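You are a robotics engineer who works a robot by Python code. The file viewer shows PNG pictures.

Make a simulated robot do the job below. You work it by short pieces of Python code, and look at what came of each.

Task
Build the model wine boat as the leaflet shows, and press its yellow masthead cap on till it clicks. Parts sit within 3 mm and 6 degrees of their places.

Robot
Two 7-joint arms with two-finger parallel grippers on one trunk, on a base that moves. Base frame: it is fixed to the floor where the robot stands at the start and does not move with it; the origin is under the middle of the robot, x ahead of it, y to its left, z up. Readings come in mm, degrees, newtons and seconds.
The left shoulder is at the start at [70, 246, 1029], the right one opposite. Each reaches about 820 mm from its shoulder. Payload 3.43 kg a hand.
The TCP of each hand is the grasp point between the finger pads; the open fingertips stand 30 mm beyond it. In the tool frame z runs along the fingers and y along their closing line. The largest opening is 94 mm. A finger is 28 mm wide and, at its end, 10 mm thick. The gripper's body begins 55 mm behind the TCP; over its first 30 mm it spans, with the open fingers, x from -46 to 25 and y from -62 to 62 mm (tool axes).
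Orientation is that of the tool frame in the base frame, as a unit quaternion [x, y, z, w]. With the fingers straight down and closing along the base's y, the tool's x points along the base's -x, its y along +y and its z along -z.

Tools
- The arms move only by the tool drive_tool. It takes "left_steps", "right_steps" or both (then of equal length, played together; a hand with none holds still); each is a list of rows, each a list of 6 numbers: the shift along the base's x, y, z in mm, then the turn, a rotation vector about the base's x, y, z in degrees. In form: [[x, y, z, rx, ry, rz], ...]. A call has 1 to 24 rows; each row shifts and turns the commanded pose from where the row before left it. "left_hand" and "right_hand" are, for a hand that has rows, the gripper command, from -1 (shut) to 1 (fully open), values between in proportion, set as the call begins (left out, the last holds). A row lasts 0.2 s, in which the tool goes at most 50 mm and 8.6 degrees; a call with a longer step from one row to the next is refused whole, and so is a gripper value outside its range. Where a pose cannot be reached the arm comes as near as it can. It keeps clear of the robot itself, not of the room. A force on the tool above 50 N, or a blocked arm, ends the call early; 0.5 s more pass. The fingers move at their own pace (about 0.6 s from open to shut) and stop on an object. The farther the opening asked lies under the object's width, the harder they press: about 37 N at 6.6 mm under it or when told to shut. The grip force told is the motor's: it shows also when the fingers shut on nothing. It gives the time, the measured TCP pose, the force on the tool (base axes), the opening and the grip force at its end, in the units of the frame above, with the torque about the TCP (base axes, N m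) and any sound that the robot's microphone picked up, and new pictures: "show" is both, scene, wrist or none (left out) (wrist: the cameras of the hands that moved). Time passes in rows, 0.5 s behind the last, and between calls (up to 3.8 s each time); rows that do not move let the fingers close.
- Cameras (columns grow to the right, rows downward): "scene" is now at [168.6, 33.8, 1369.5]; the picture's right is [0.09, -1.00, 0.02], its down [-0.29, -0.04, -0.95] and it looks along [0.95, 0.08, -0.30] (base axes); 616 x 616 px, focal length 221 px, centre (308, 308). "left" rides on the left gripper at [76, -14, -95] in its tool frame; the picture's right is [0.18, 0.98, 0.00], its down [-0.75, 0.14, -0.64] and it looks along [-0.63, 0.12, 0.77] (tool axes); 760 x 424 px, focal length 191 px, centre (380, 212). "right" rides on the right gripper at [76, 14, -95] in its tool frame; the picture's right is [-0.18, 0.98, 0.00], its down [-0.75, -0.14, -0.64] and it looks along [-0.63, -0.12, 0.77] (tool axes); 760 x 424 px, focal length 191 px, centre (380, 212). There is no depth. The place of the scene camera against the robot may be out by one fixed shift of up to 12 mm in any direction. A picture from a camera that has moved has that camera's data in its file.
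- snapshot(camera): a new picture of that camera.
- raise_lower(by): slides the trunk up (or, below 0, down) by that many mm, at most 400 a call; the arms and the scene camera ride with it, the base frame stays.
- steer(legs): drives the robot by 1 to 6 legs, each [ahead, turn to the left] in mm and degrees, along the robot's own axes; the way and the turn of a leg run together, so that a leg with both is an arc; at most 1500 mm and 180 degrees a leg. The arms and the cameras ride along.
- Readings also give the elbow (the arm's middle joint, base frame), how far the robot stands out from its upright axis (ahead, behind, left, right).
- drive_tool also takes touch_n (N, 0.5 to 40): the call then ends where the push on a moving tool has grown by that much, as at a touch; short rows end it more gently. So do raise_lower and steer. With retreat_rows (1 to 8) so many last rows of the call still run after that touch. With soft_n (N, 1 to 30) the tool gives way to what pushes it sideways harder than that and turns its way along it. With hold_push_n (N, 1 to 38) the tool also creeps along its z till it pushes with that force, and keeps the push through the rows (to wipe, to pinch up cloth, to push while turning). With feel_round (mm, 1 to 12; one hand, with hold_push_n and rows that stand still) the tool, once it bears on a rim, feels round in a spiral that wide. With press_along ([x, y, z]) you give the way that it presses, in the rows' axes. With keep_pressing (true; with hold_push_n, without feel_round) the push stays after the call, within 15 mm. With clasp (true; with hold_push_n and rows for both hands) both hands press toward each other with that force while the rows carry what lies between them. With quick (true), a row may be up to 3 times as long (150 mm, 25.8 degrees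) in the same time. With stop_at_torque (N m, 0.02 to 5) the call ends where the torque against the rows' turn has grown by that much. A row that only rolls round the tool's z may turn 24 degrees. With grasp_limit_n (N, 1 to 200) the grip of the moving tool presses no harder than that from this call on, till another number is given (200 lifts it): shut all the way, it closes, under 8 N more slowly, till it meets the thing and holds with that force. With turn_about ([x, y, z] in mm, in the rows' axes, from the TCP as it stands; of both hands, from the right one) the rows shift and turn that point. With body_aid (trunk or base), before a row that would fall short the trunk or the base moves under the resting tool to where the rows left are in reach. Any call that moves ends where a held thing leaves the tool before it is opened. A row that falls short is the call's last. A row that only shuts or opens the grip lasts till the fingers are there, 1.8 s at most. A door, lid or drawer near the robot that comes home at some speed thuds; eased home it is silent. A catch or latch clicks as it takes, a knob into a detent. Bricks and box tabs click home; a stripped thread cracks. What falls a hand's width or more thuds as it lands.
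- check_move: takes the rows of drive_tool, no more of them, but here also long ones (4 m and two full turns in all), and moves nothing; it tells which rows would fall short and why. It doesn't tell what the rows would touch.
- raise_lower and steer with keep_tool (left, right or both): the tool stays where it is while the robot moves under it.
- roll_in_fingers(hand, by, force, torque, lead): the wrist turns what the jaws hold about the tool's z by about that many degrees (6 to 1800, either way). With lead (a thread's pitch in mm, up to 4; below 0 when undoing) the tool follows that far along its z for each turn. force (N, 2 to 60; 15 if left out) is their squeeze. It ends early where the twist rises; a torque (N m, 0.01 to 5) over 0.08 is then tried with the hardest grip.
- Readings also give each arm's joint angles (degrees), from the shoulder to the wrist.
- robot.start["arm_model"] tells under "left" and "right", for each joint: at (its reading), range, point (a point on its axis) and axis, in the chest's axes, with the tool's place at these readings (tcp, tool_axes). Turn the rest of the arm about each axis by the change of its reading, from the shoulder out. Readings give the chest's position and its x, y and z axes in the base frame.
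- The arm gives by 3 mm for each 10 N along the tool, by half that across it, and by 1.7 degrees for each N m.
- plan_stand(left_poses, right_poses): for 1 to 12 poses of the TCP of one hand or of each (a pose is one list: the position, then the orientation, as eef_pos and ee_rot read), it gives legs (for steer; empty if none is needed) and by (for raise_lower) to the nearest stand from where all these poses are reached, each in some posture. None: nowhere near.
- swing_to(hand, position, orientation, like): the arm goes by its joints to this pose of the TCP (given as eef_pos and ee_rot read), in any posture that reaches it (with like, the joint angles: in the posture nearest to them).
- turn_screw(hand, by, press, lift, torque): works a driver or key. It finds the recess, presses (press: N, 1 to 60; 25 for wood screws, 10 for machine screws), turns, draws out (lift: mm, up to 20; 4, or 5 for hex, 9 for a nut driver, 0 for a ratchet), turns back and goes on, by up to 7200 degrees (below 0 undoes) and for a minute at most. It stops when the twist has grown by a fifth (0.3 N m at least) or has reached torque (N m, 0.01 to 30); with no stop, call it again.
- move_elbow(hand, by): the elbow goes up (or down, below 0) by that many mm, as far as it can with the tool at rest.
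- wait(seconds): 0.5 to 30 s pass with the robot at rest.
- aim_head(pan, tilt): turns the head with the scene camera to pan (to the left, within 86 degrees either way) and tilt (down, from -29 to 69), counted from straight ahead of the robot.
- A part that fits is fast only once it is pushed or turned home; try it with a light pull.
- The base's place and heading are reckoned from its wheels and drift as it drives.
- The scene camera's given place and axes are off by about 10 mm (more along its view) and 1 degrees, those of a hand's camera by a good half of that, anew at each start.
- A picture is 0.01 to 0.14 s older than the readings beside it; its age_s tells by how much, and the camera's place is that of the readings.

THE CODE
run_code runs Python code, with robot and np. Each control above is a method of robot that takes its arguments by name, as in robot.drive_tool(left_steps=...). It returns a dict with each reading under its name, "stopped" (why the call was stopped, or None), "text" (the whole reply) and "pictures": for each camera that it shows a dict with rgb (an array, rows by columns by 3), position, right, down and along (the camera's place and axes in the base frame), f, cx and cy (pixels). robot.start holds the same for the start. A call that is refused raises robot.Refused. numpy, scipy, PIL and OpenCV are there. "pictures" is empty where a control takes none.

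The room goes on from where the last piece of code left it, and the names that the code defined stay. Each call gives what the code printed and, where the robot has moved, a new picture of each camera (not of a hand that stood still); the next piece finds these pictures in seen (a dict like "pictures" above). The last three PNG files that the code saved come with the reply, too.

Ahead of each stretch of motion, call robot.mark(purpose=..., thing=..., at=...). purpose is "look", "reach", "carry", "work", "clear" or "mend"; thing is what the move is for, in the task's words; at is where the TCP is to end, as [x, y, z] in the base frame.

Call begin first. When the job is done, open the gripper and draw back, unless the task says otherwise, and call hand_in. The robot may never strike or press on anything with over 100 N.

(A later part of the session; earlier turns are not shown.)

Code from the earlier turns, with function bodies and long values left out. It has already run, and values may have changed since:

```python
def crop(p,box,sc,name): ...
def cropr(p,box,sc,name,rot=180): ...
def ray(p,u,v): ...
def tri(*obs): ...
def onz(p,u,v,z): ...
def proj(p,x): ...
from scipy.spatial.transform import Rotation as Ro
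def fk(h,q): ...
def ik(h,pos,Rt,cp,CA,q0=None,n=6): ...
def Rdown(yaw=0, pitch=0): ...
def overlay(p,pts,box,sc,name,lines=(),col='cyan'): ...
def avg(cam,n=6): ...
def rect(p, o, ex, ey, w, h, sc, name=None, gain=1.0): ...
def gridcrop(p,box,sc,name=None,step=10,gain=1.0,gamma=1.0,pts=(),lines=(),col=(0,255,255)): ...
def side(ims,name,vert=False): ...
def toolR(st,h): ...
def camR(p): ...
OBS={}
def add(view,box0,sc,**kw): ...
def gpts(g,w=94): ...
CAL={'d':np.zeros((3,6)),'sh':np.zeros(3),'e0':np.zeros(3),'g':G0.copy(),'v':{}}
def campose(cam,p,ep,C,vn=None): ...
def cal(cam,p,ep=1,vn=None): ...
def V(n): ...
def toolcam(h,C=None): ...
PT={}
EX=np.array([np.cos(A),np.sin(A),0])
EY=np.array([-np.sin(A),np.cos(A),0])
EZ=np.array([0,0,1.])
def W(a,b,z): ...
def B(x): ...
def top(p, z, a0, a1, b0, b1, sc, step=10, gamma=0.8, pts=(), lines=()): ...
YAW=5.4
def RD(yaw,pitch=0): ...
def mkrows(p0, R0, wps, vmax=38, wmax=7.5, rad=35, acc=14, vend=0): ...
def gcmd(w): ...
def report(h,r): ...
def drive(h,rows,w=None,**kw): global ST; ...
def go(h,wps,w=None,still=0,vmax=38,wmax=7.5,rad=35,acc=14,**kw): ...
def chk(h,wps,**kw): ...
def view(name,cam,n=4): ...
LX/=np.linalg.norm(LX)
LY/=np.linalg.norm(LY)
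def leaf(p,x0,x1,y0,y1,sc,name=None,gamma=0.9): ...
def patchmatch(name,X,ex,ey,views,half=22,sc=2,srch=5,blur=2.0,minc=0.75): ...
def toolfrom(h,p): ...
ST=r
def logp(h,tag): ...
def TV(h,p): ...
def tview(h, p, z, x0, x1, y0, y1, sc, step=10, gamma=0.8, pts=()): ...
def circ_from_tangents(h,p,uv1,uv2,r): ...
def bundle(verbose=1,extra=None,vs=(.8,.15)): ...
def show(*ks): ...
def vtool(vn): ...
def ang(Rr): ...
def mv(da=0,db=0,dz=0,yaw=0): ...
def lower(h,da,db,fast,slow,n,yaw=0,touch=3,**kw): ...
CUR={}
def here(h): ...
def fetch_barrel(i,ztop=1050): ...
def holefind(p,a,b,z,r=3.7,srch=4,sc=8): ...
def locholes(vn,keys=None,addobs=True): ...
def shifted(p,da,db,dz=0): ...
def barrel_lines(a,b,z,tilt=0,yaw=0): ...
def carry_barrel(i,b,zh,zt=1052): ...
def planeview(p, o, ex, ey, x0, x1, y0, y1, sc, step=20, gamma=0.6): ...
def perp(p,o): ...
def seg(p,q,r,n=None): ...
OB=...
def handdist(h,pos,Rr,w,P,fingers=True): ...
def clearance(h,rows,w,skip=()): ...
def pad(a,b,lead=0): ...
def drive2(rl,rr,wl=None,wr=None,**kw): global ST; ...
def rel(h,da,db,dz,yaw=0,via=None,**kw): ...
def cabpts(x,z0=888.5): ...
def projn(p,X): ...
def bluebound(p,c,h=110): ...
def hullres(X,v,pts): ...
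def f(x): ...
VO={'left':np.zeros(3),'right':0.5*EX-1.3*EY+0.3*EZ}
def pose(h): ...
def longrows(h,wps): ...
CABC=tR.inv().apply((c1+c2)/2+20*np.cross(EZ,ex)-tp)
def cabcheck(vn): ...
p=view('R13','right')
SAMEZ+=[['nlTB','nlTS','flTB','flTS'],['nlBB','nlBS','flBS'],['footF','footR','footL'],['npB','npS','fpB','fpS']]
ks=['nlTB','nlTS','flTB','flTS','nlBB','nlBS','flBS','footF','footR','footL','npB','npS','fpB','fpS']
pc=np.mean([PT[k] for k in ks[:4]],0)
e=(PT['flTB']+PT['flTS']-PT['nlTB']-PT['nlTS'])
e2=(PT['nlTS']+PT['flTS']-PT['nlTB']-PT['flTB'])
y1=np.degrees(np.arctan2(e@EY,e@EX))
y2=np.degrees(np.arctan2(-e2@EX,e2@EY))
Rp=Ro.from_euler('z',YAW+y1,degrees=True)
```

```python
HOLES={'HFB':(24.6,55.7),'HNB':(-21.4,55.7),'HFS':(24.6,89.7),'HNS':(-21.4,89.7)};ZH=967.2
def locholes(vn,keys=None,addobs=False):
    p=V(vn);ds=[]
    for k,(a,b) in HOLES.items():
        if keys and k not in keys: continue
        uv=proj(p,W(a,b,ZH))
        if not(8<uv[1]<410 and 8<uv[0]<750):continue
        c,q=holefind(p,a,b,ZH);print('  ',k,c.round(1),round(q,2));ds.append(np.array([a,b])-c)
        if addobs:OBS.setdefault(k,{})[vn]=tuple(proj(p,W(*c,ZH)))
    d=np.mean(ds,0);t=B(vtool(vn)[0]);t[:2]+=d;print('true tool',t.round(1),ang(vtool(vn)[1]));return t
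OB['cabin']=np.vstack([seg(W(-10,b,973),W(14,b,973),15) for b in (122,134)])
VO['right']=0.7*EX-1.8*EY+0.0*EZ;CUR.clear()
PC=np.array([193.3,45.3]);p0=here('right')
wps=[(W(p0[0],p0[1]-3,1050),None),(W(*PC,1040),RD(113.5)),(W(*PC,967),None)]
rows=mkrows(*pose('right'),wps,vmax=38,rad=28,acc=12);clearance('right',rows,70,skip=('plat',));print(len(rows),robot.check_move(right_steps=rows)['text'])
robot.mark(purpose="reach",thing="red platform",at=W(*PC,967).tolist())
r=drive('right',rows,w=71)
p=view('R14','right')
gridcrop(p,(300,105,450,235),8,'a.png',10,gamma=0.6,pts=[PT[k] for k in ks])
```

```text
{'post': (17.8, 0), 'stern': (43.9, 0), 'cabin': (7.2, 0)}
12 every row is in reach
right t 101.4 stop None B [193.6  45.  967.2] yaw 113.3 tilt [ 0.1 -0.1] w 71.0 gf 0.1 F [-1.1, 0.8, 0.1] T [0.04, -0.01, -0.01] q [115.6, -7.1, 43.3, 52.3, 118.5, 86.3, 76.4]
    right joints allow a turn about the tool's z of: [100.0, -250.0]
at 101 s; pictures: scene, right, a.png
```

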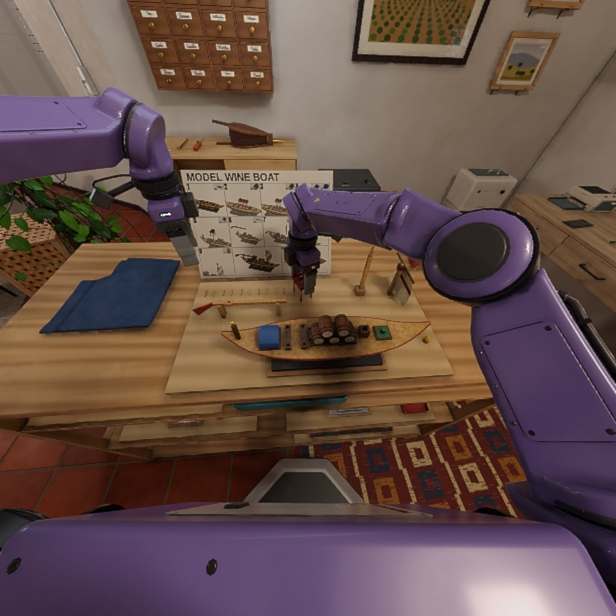

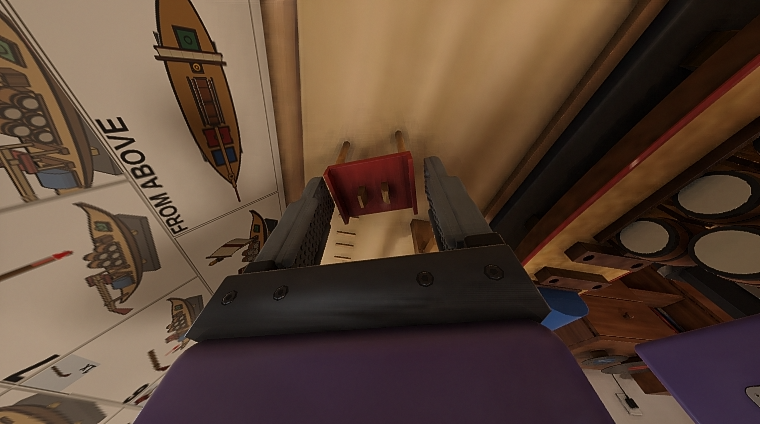

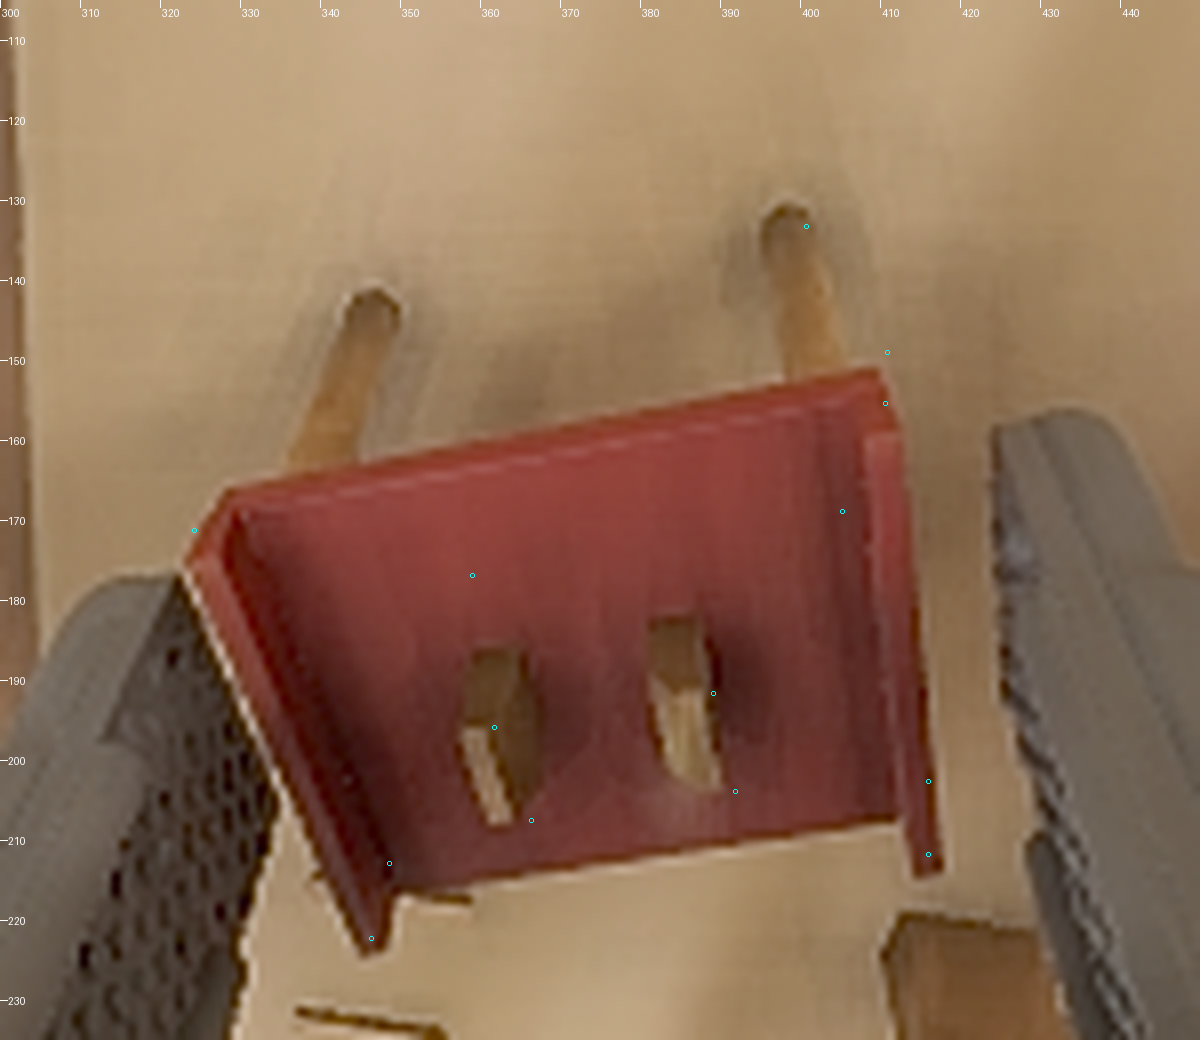

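```python
r=drive('right',[[0]*6],w=51)
p=view('R15','right')
side([top(p,888.7,165,235,5,55,9,gamma=.7,step=5),top(p,951.5,155,235,0,90,7,gamma=.6,step=5)],'a.png')
leaf(p,200,420,100,305,5,'b.png',gamma=.7)
gridcrop(p,(300,105,450,235),6,'c.png',10,gamma=0.6)
```

```text
right t 102.2 stop None B [193.4  45.1 966.9] yaw 113.4 tilt [ 0.1 -0.1] w 55.0 gf 21.5 F [-0.5, -0.4, 0.8] T [0.01, 0.03, 0.02] q [115.5, -7.1, 43.3, 52.3, 118.4, 86.3, 76.4]
    left_mean force: [-0.25, -0.08, 0.53]
    right_mean force: [-0.03, 0.08, -0.07]
    right joints allow a turn about the tool's z of: [100.0, -250.0]
at 102 s; pictures: scene, right, a.png, b.png, c.png
```

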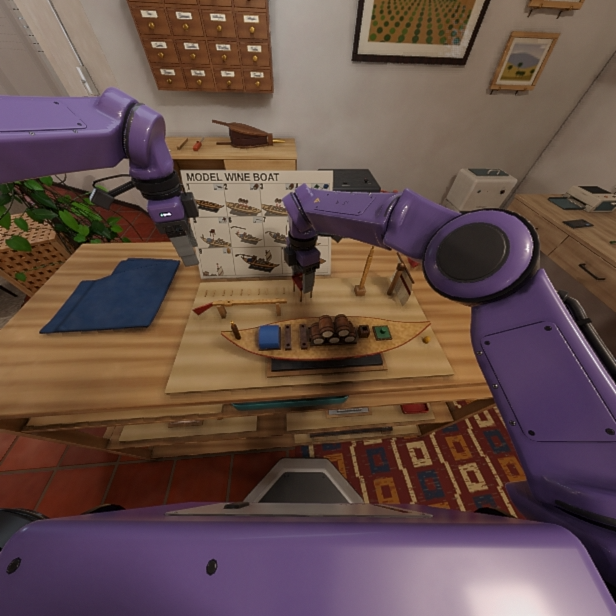

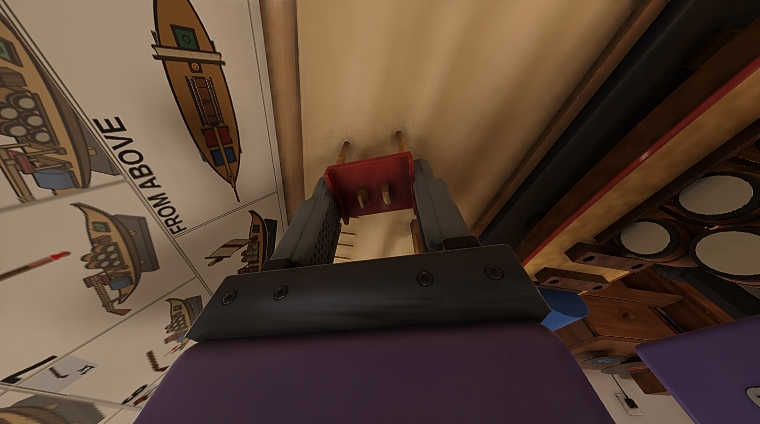

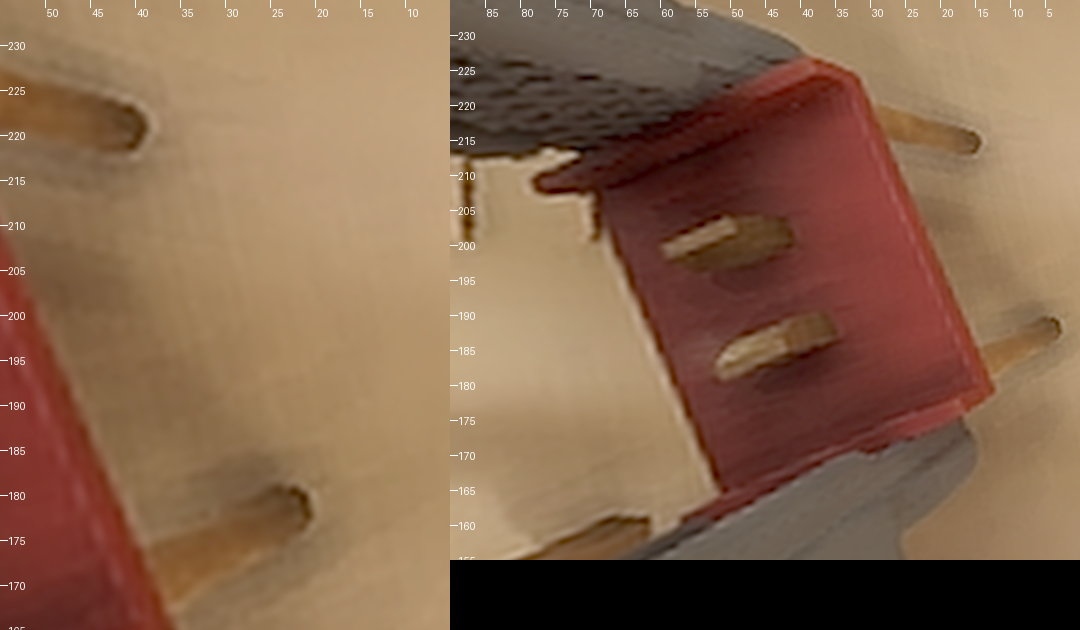

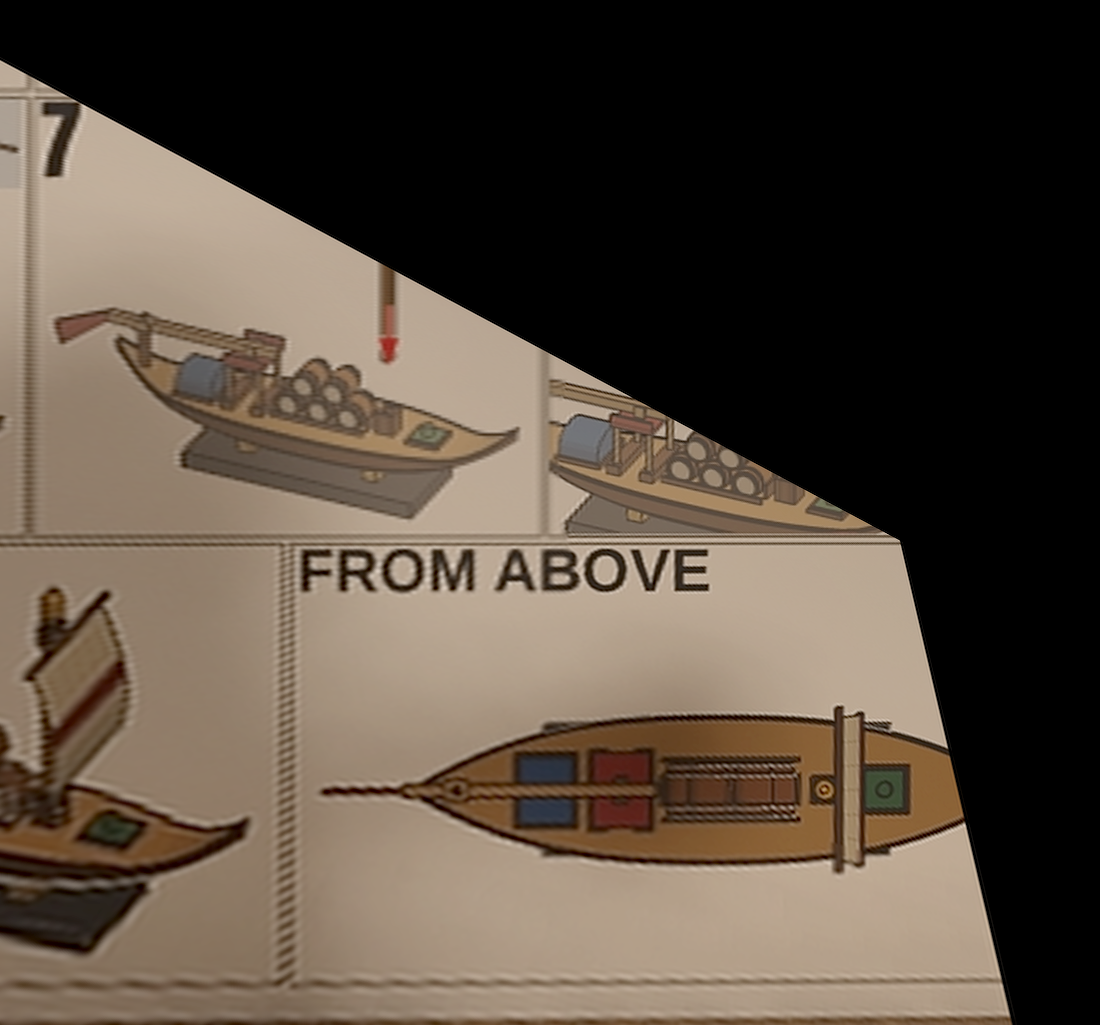

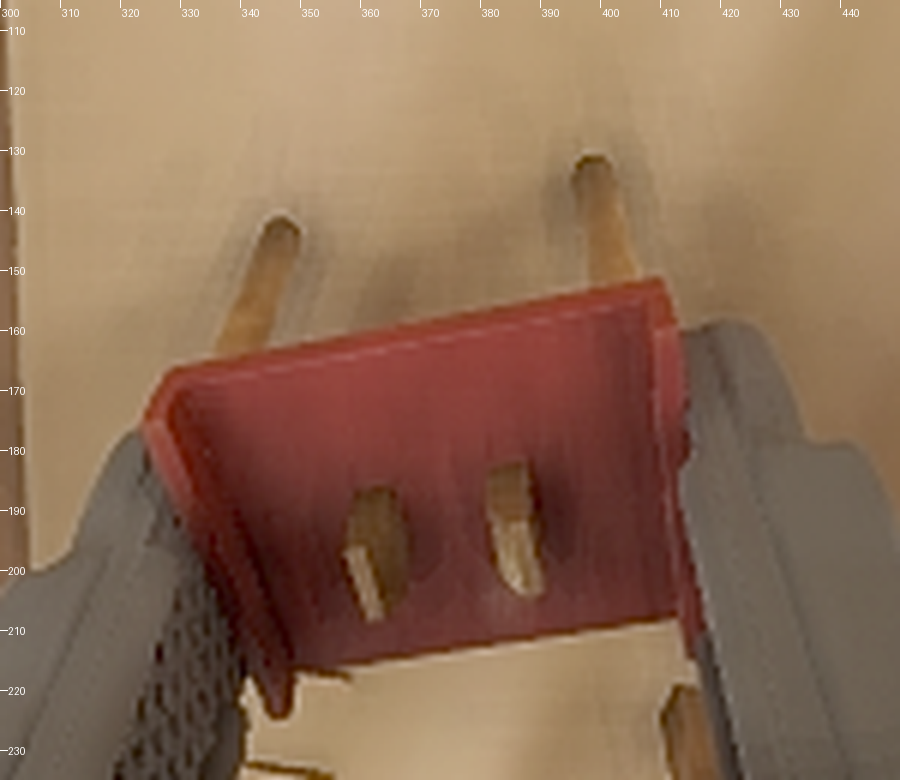

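```python
tp,tR=vtool('R15');f1,f2=W(221.0,41.4,888.7),W(178.6,23.2,888.7);e=(f1-f2)/np.linalg.norm(f1-f2);n_=np.cross(EZ,e)
pyaw=np.degrees(np.arctan2(e@EY,e@EX));FEET=tR.inv().apply(np.array([f1,f2,f1+34*n_,f2+34*n_])-tp);print(pyaw,FEET,FEET.mean(0))
Rt=Ro.from_euler('z',-pyaw,degrees=True)*tR;TT=W(1.6,72.7,957.5)-Rt.apply(FEET.mean(0));print(B(TT),ang(Rt))
p0=here('right');bt=B(TT)
wps=[(W(p0[0],p0[1],1040),None),(W(130,bt[1]-2,1080),Rt),(W(bt[0],bt[1],1088),None),(TT+[0,0,21],None)]
rows=mkrows(*pose('right'),wps,vmax=36,rad=22,acc=12)+[mv(0,0,-4),mv(0,0,-2)];clearance('right',rows,55,skip=('plat',));print(len(rows))
robot.mark(purpose="carry",thing="red platform to its four holes",at=TT.tolist())
r=drive('right',rows)
p=view('R16','right')
gridcrop(p,(300,60,450,235),6,'a.png',10,gamma=0.55)
top(p,ZH,-35,40,0,80,10,gamma=.55,step=5).save('b.png')
```

```text
23.231200515541385 [[ 16.4  -23.78  77.69]
 [ 16.31  22.36  77.69]
 [-17.6  -23.84  77.63]
 [-17.69  22.3   77.62]] [-0.65 -0.74 77.66]
[   0.9   72.2 1035.2] [90.1  0.  -0.1]
{'barrels': (41.7, 13)}
14
right t 105.4 stop None B [  -0.3   71.3 1050.5] yaw 90.2 tilt [-0.   0.1] w 55.0 gf 22.0 F [-0.3, 0.7, -0.5] T [-0.02, 0.0, 0.02] q [147.9, 5.8, 52.1, 102.6, 128.2, 74.3, 125.2]
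    right joints allow a turn about the tool's z of: [60.0, -300.0]
at 105 s; pictures: scene, right, a.png, b.png
```

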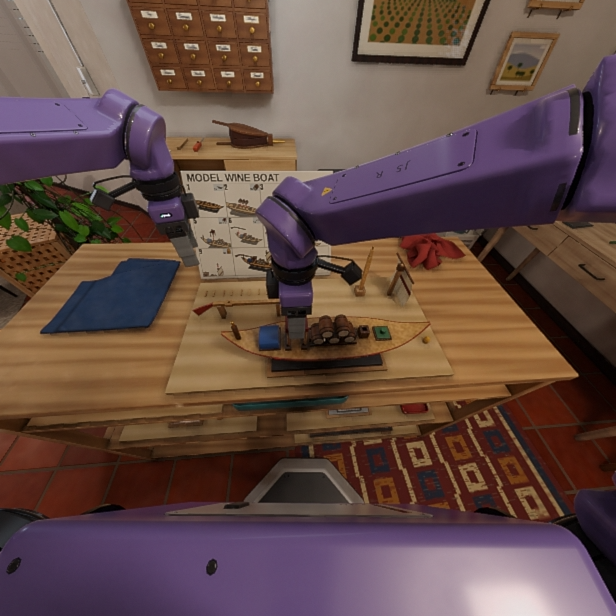

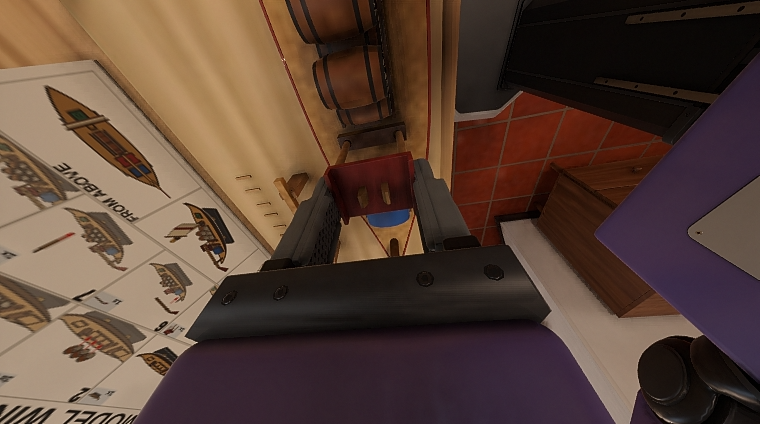

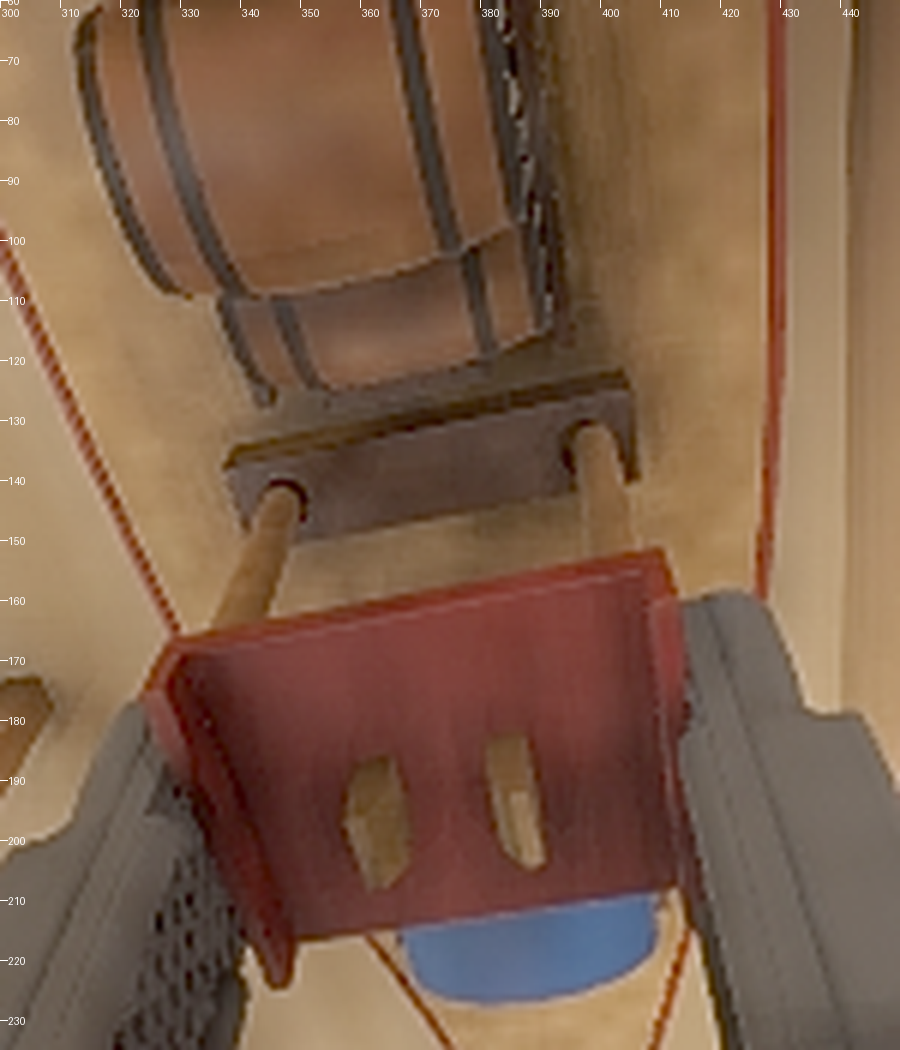

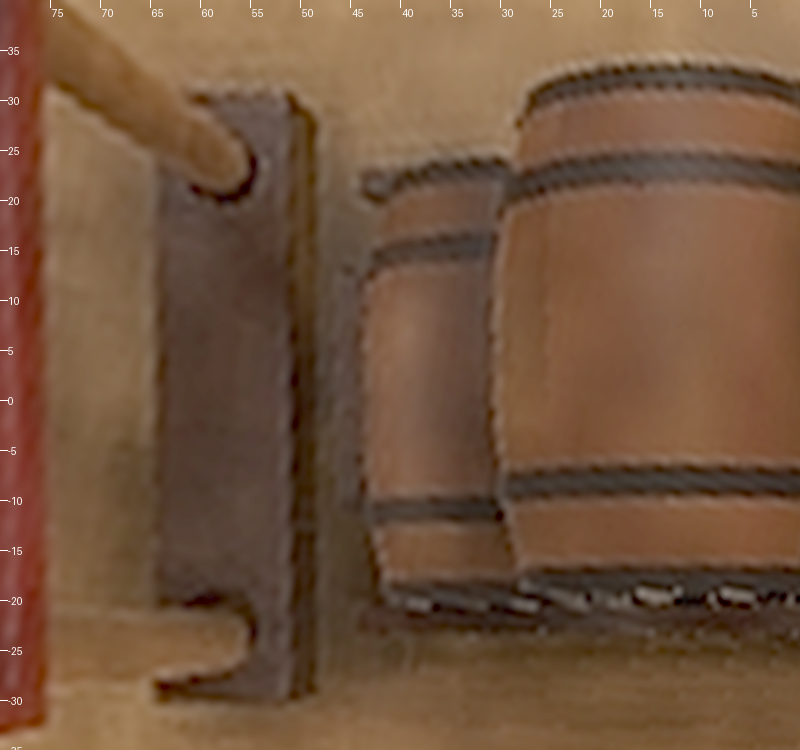

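```python
tp,tR=vtool('R16');F=tp+tR.apply(FEET);print([B(f) for f in F]);print(B(tp),ST['right_eef_pos'],B(np.array(ST['right_eef_pos'])))
def circ(c,r,n=25): return [np.array(c)+r*np.cos(t)*EX+r*np.sin(t)*EY for t in np.linspace(0,2*np.pi,n)]
side([gridcrop(p,(332,125,362,155),20,None,5,gamma=0.5,lines=[circ(F[0],2.8),circ(W(23.5,57.85,ZH),3.75)]),gridcrop(p,(383,117,413,147),20,None,5,gamma=0.5,lines=[circ(F[1],2.8),circ(W(-22.5,57.85,ZH),3.75)])],'a.png')
```

```text
[array([ 22.7,  56.4, 972.1]), array([-23.4,  56.3, 972.1]), array([ 22.7,  90.4, 972.2]), array([-23.5,  90.3, 972.2])]
[  -1.1   72.6 1049.8] [739.8, -57.4, 1051.2] [  -1.    73.5 1051.2]
at 105 s; pictures: a.png
```

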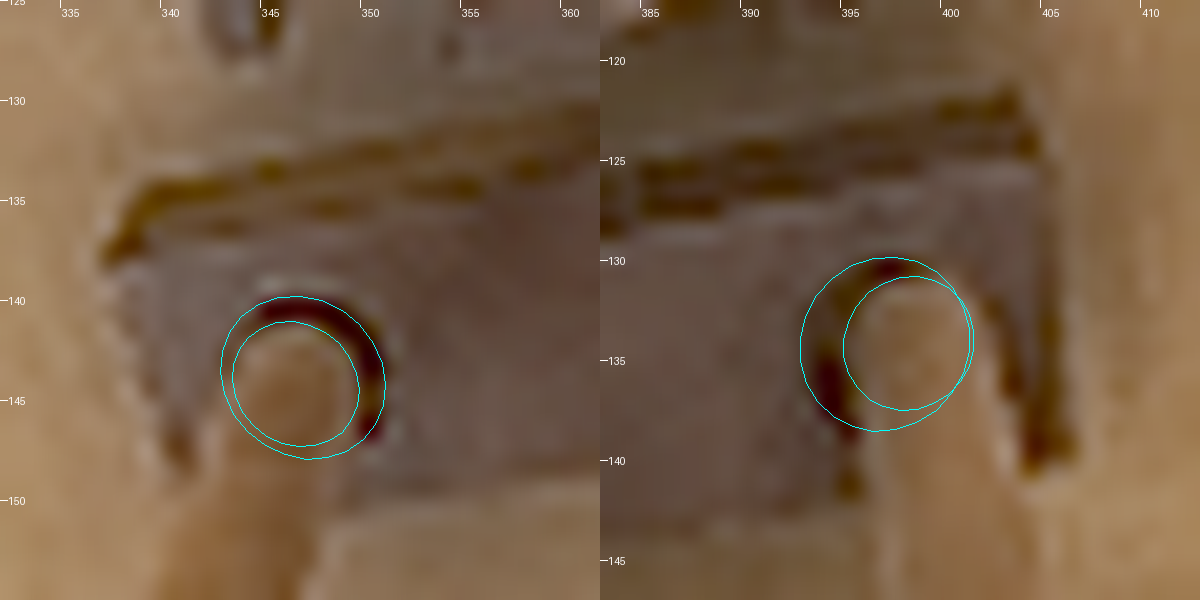

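```python
r=drive('right',[mv(0.6,1.1,-1.0)]+[mv(0,0,-1.2)]*5+[mv(0,0,-1.5)]*7,touch_n=3.5)
def platcheck(vn):
    p=view(vn,'right');tp,tR=vtool(vn);F=tp+tR.apply(FEET);print([B(f) for f in F])
    side([top(p,ZH,-35,40,35,80,10,gamma=.55,step=5),gridcrop(p,(320,115,420,175),8,None,10,gamma=0.55)],'a.png')
platcheck('R17')
```

```text
right t 108.9 stop stopped in row 13 (right hand): the force on the tool changed by as much as was asked; the commanded pose now lies on the row's line, as far along as the tool got B [   1.2   73.4 1035.2] yaw 90.1 tilt [ 0.4 -0. ] w 55.0 gf 22.2 F [3.3, 0.3, 1.9] T [-0.02, -0.16, -0.08] q [146.8, 5.0, 51.7, 103.7, 127.7, 71.2, 127.6]
    right joints allow a turn about the tool's z of: [60.0, -300.0]
    stopped in row 13 (right hand): the force on the tool changed by as much as was asked; the commanded pose now lies on the row's line, as far along as the tool got
[array([ 24.3,  58.4, 957.3]), array([-21.9,  58.4, 956.9]), array([ 24.3,  92.4, 957.3]), array([-21.9,  92.4, 956.9])]
at 109 s; pictures: scene, right, a.png
```

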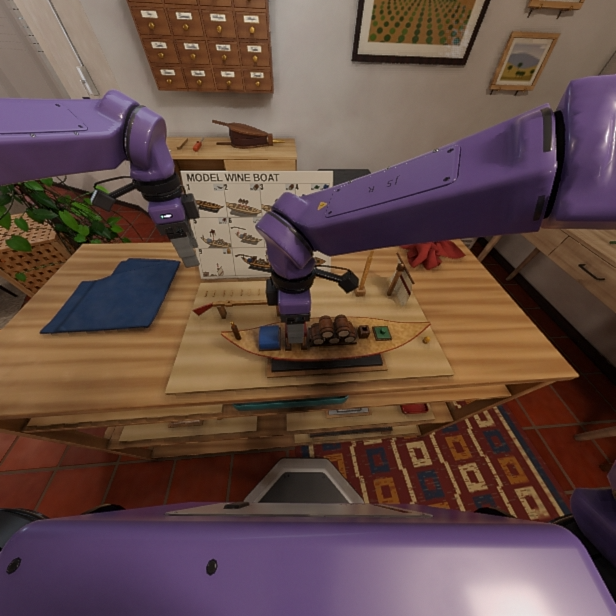

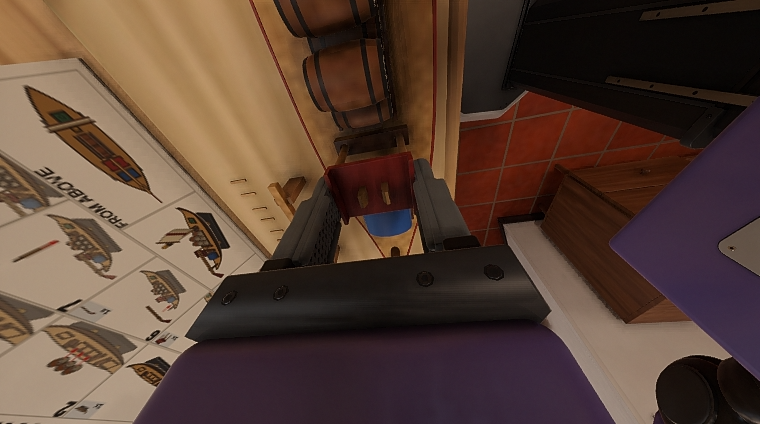

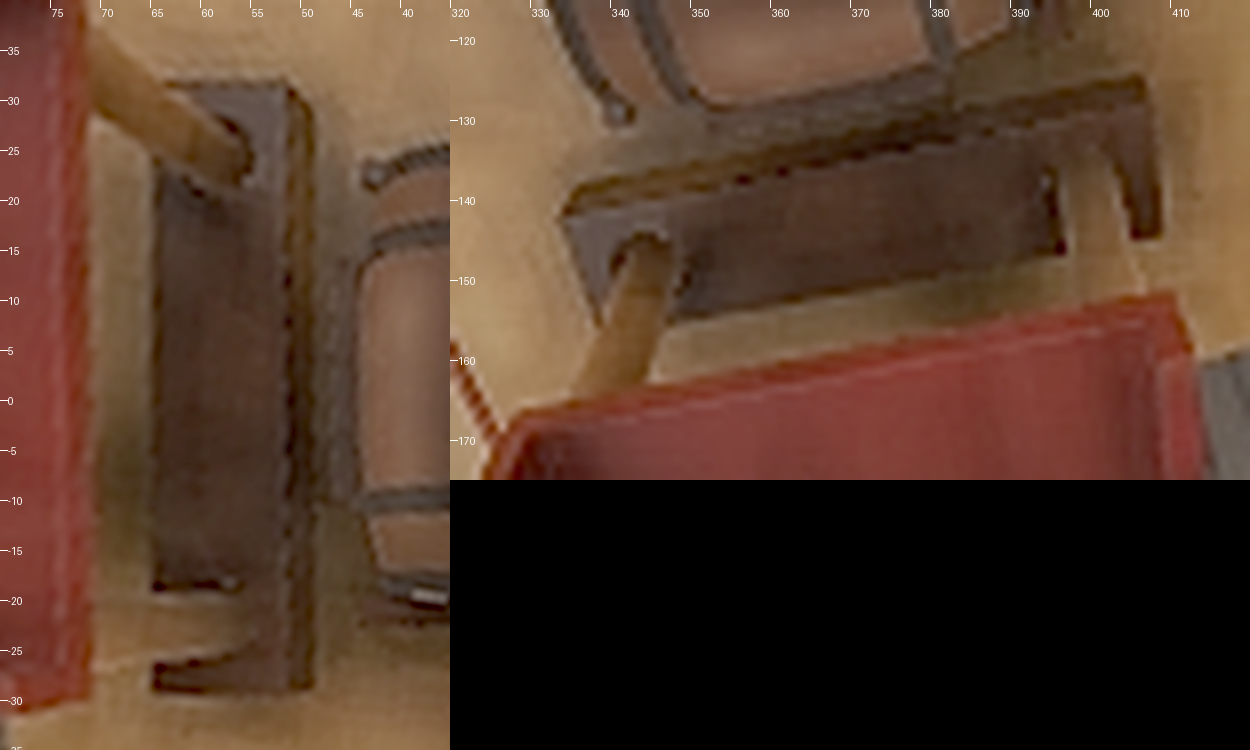

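```python
robot.mark(purpose="clear",thing="red platform",at=W(1,73,1100).tolist())
r=drive('right',[[0]*6],w=70)
p=view('R18','right')
gridcrop(p,(310,115,440,235),6,'c.png',10,gamma=0.55)
gridcrop(V('L17'),(75,20,265,275),4.5,'a.png',10,gamma=0.8)
side([gridcrop(V('L30'),(315,70,375,175),9,None,10,gamma=0.8),gridcrop(V('L30'),(165,135,260,255),8,None,10,gamma=0.7)],'b.png')
```

```text
right t 109.4 stop None B [  -0.4   72.8 1034.4] yaw 90.2 tilt [0. 0.] w 70.1 gf 0.0 F [-0.5, 0.9, 0.1] T [0.0, 0.0, 0.01] q [146.5, 4.9, 51.8, 103.5, 127.9, 71.7, 127.2]
    left_mean force: [0.16, -0.01, -0.46]
    right_mean force: [1.12, -0.13, 0.62]
    right joints allow a turn about the tool's z of: [60.0, -300.0]
at 109 s; pictures: scene, right, c.png, a.png, b.png
```

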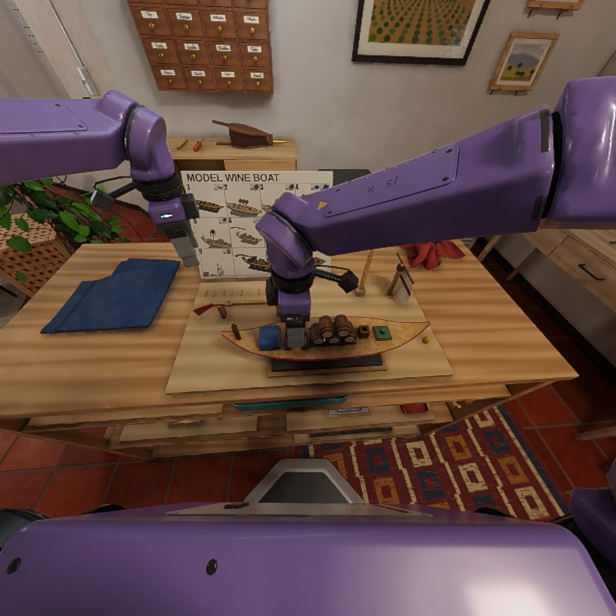

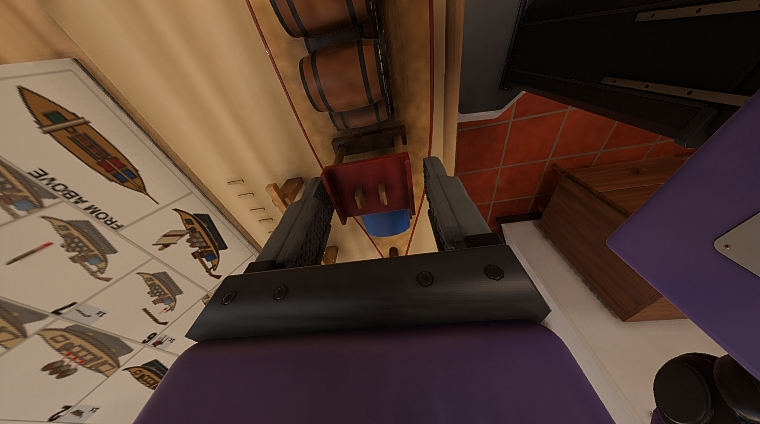

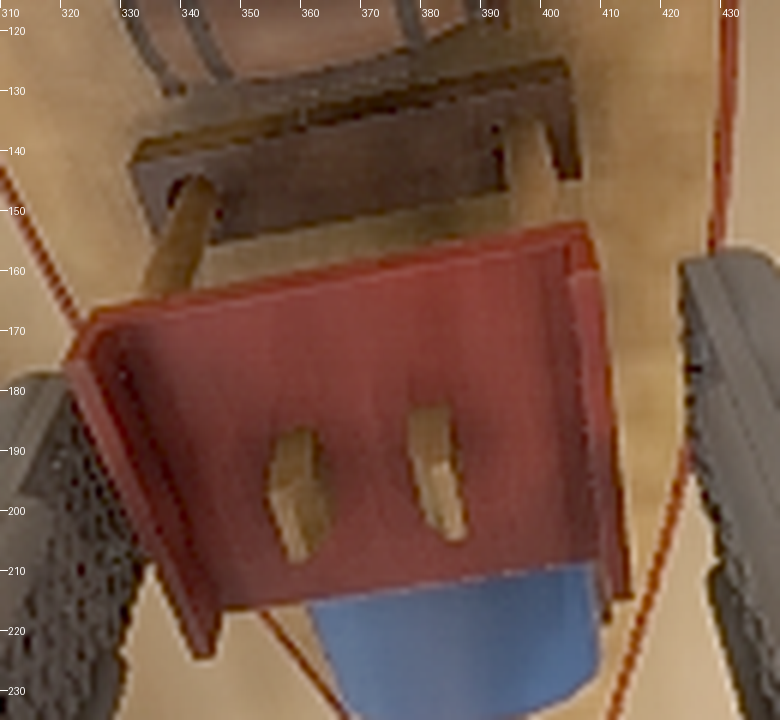

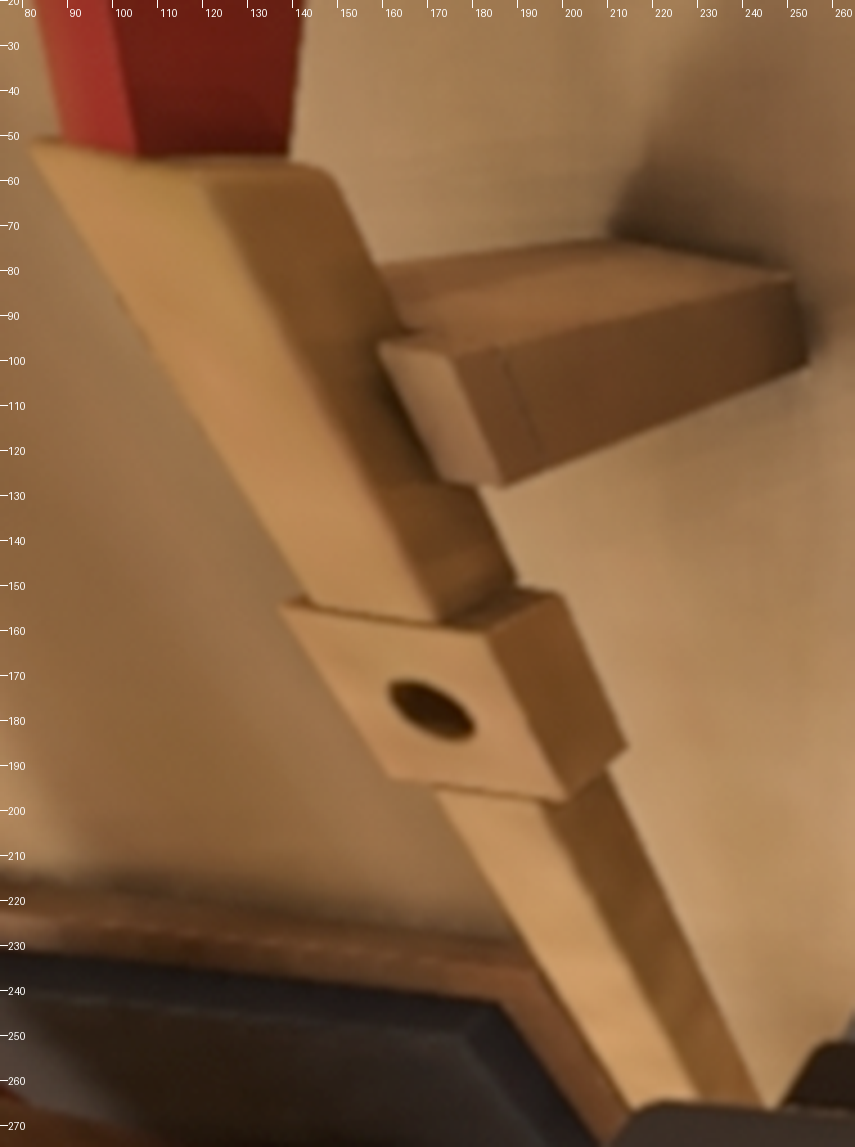

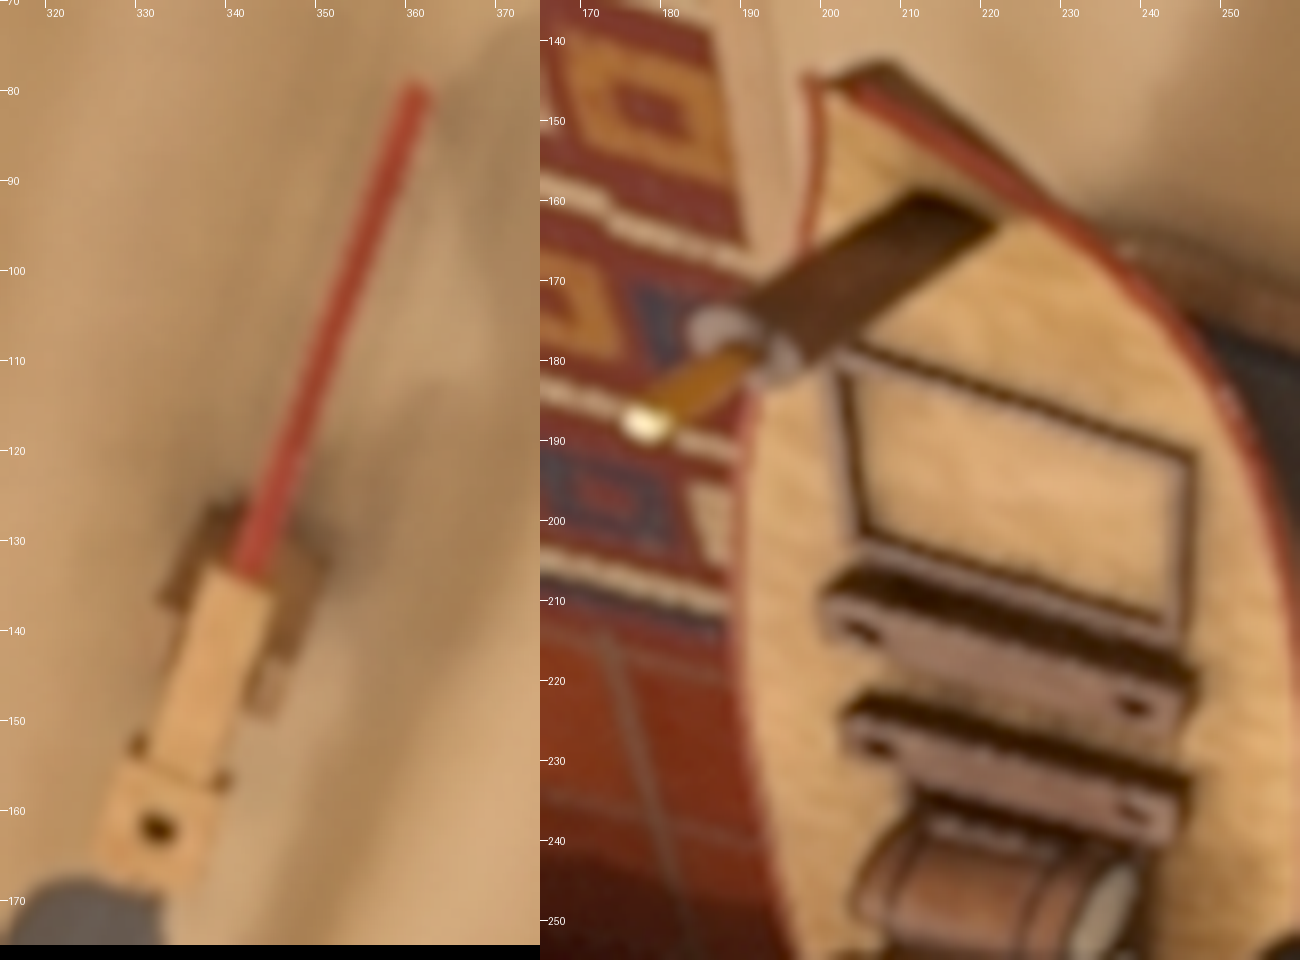

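```python
add('L17',(75,20),4.5,oarhole=(432,710),obSN=(278,603),obSF=(487,631),obBF=(565,802),oeN=(30,146),oeF=(200,172))
add('L30',(315,70),9,oarhole=(157,829),blade=(418,85),obSN=(120,757),obSF=(225,793),obBF=(190,900),oeN=(207,563),oeF=(276,590))
add('L30',(165-540/8,135),8,pintop=(646,424),posttop=(745,347),HNS=(863,631),HFS=(1133,705),HNB=(879,747),HFB=(1133,811))
add('L3',(90-400/7,215),7,posttop=(633,478));add('R3',(535,195),8,posttop=(470,983))
for k in ['l5','lplat','lb5','l9','lsail','l1']: patchmatch(k,PT[k],LX,LY,['L3','L30'],half=16,blur=1)
for k in ['lsail','lfin']: patchmatch(k,PT[k],LX,LY,['L2','L17'],half=16,blur=2)
SAMEZ+=[['oarhole','obSN','obSF','obBF','oeN','oeF']]
bundle(0);print(CAL['d'],CAL['v']['L17'],CAL['v']['L30'])
show('oarhole','obSN','obSF','obBF','oeN','oeF','oarend','blade','pintop','posttop','HFB','HNB','HFS','HNS','step','masttop')
q=V('L17');z=PT['oarhole'][2]
print(B(tri((q,75+562/4.5,20+594/4.5))[0]) if 0 else '')
side([planeview(q,PT['obSF'],-EY,EZ,-45,75,-50,8,8,step=5),top(q,z,110,145,170,290,8,step=5),top(V('R11'),z,110,145,80,200,8,step=5)],'a.png',True)
planeview(V('R3'),PT['posttop'],EX,EZ,-15,15,-20,25,12,step=5).save('b.png')
```

```text
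l5 ['L3', 'L30']
lplat ['L3', 'L30']
lb5 ['L3', 'L30']
l9 ['L3', 'L30']
lsail ['L3', 'L30']
l1 ['L3', 'L30']
lsail ['L2', 'L17']
lfin ['L2']
[[ 3.54  5.55 11.88 -0.85  0.13 -0.64]
 [ 5.73 -5.88  5.9   0.26 -0.05  0.48]
 [ 4.83 -1.03  5.32 -0.09 -0.63  0.12]] [ 0.65  1.66 -0.35  0.07 -0.05 -0.04] [ 0.26 -0.43  0.3  -0.1  -0.13  0.01]
oarhole [126.4 239.8 944.8]
obSN [118.5 248.6 944.6]
obSF [134.6 248.9 944.5]
obBF [134.1 230.6 944.8]
oeN [121.8 279.4 944.5]
oeF [131.4 279.9 944.5]
oarend [126.7  89.9 941.9]
blade [126.9 339.7 919. ]
pintop [   1.3  195.  1028.6]
posttop [   1.3  195.5 1012.2]
HFB [ 24.4  55.7 967.3]
HNB [-21.5  55.7 967.4]
HFS [ 24.4  89.5 967.4]
HNS [-21.4  89.6 967.5]
step [  1.5 -78.5 980.9]
masttop [ 189.5 -128.5 1061.1]
at 109 s; pictures: a.png, b.png
```

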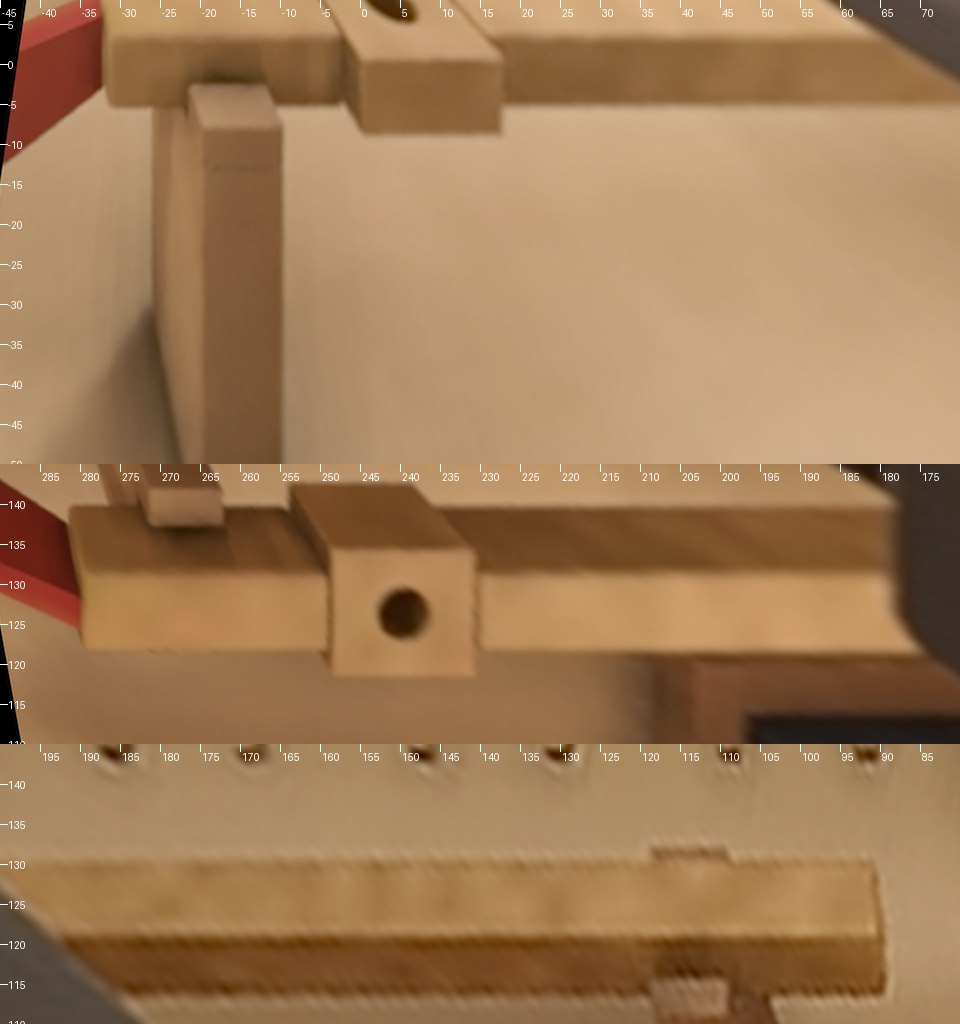

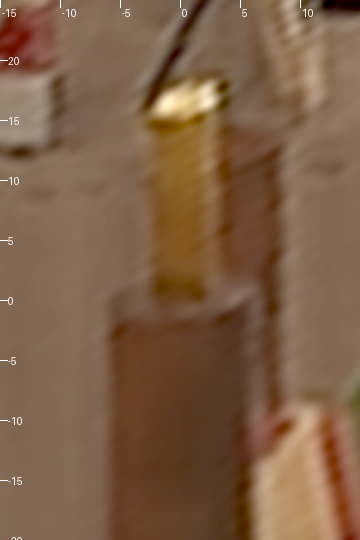

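```python
OB['plat']=np.vstack([seg(W(-20,b,1015),W(23,b,1015),8) for b in (58,73,87)])
MA=np.array([189.5,-128.5]);p0=here('right')
rowsR=mkrows(*pose('right'),[(W(p0[0],p0[1],1105),None),(W(*MA,1125),RD(90)),(W(*MA,1102),None)],vmax=40,rad=25)
OG=np.array([126.4,169.8])
rowsL=mkrows(*pose('left'),[(W(OG[0],OG[1]+5,1020),RD(-90)),(W(*OG,963),None)],vmax=30,acc=10)
rr,rl=pad(rowsR,rowsL,3);clearance('right',rr,70);clearance('left',rl,26);print(len(rl),robot.check_move(left_steps=rl,right_steps=rr)['text'])
robot.mark(purpose="reach",thing="steering oar",at=W(*OG,963).tolist())
r=drive2(rl,rr,26,None)
p=view('L31','left');pr=view('R19','right')
side([gridcrop(p,(330,0,450,280),3.5,None,10,gamma=0.7),tview('left',p,18.3,-20,115,-25,25,7)],'a.png')
```

```text
{'mast': (28.9, 11), 'barrels': (38.7, 0), 'plat': (3.5, 0), 'cabin': (39.1, 0)}
{'oar': (4.4, 11)}
12 every row is in reach
left t 112.3 stop None B [125.9 170.3 963.4] yaw -90.1 tilt [-0.1  0.2] w 26.3 gf 0.1 F [0.3, -0.6, -0.2] T [-0.02, -0.01, 0.0] q [128.7, 22.8, 44.5, 94.6, 104.6, 77.1, 121.7]
    left joints allow a turn about the tool's z of: [290.0, -50.0]
    right joints allow a turn about the tool's z of: [110.0, -250.0]
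right t 112.3 stop None B [ 188.6 -128.9 1102.1] yaw 90.2 tilt [-0.  0.] w 70.1 gf 0.1 F [-0.1, 0.8, -1.1] T [-0.02, -0.01, 0.0] q [132.4, 13.2, 37.7, 61.5, 115.1, 99.6, 79.0]
    left joints allow a turn about the tool's z of: [290.0, -50.0]
    right joints allow a turn about the tool's z of: [110.0, -250.0]
at 112 s; pictures: scene, right, left, a.png
```

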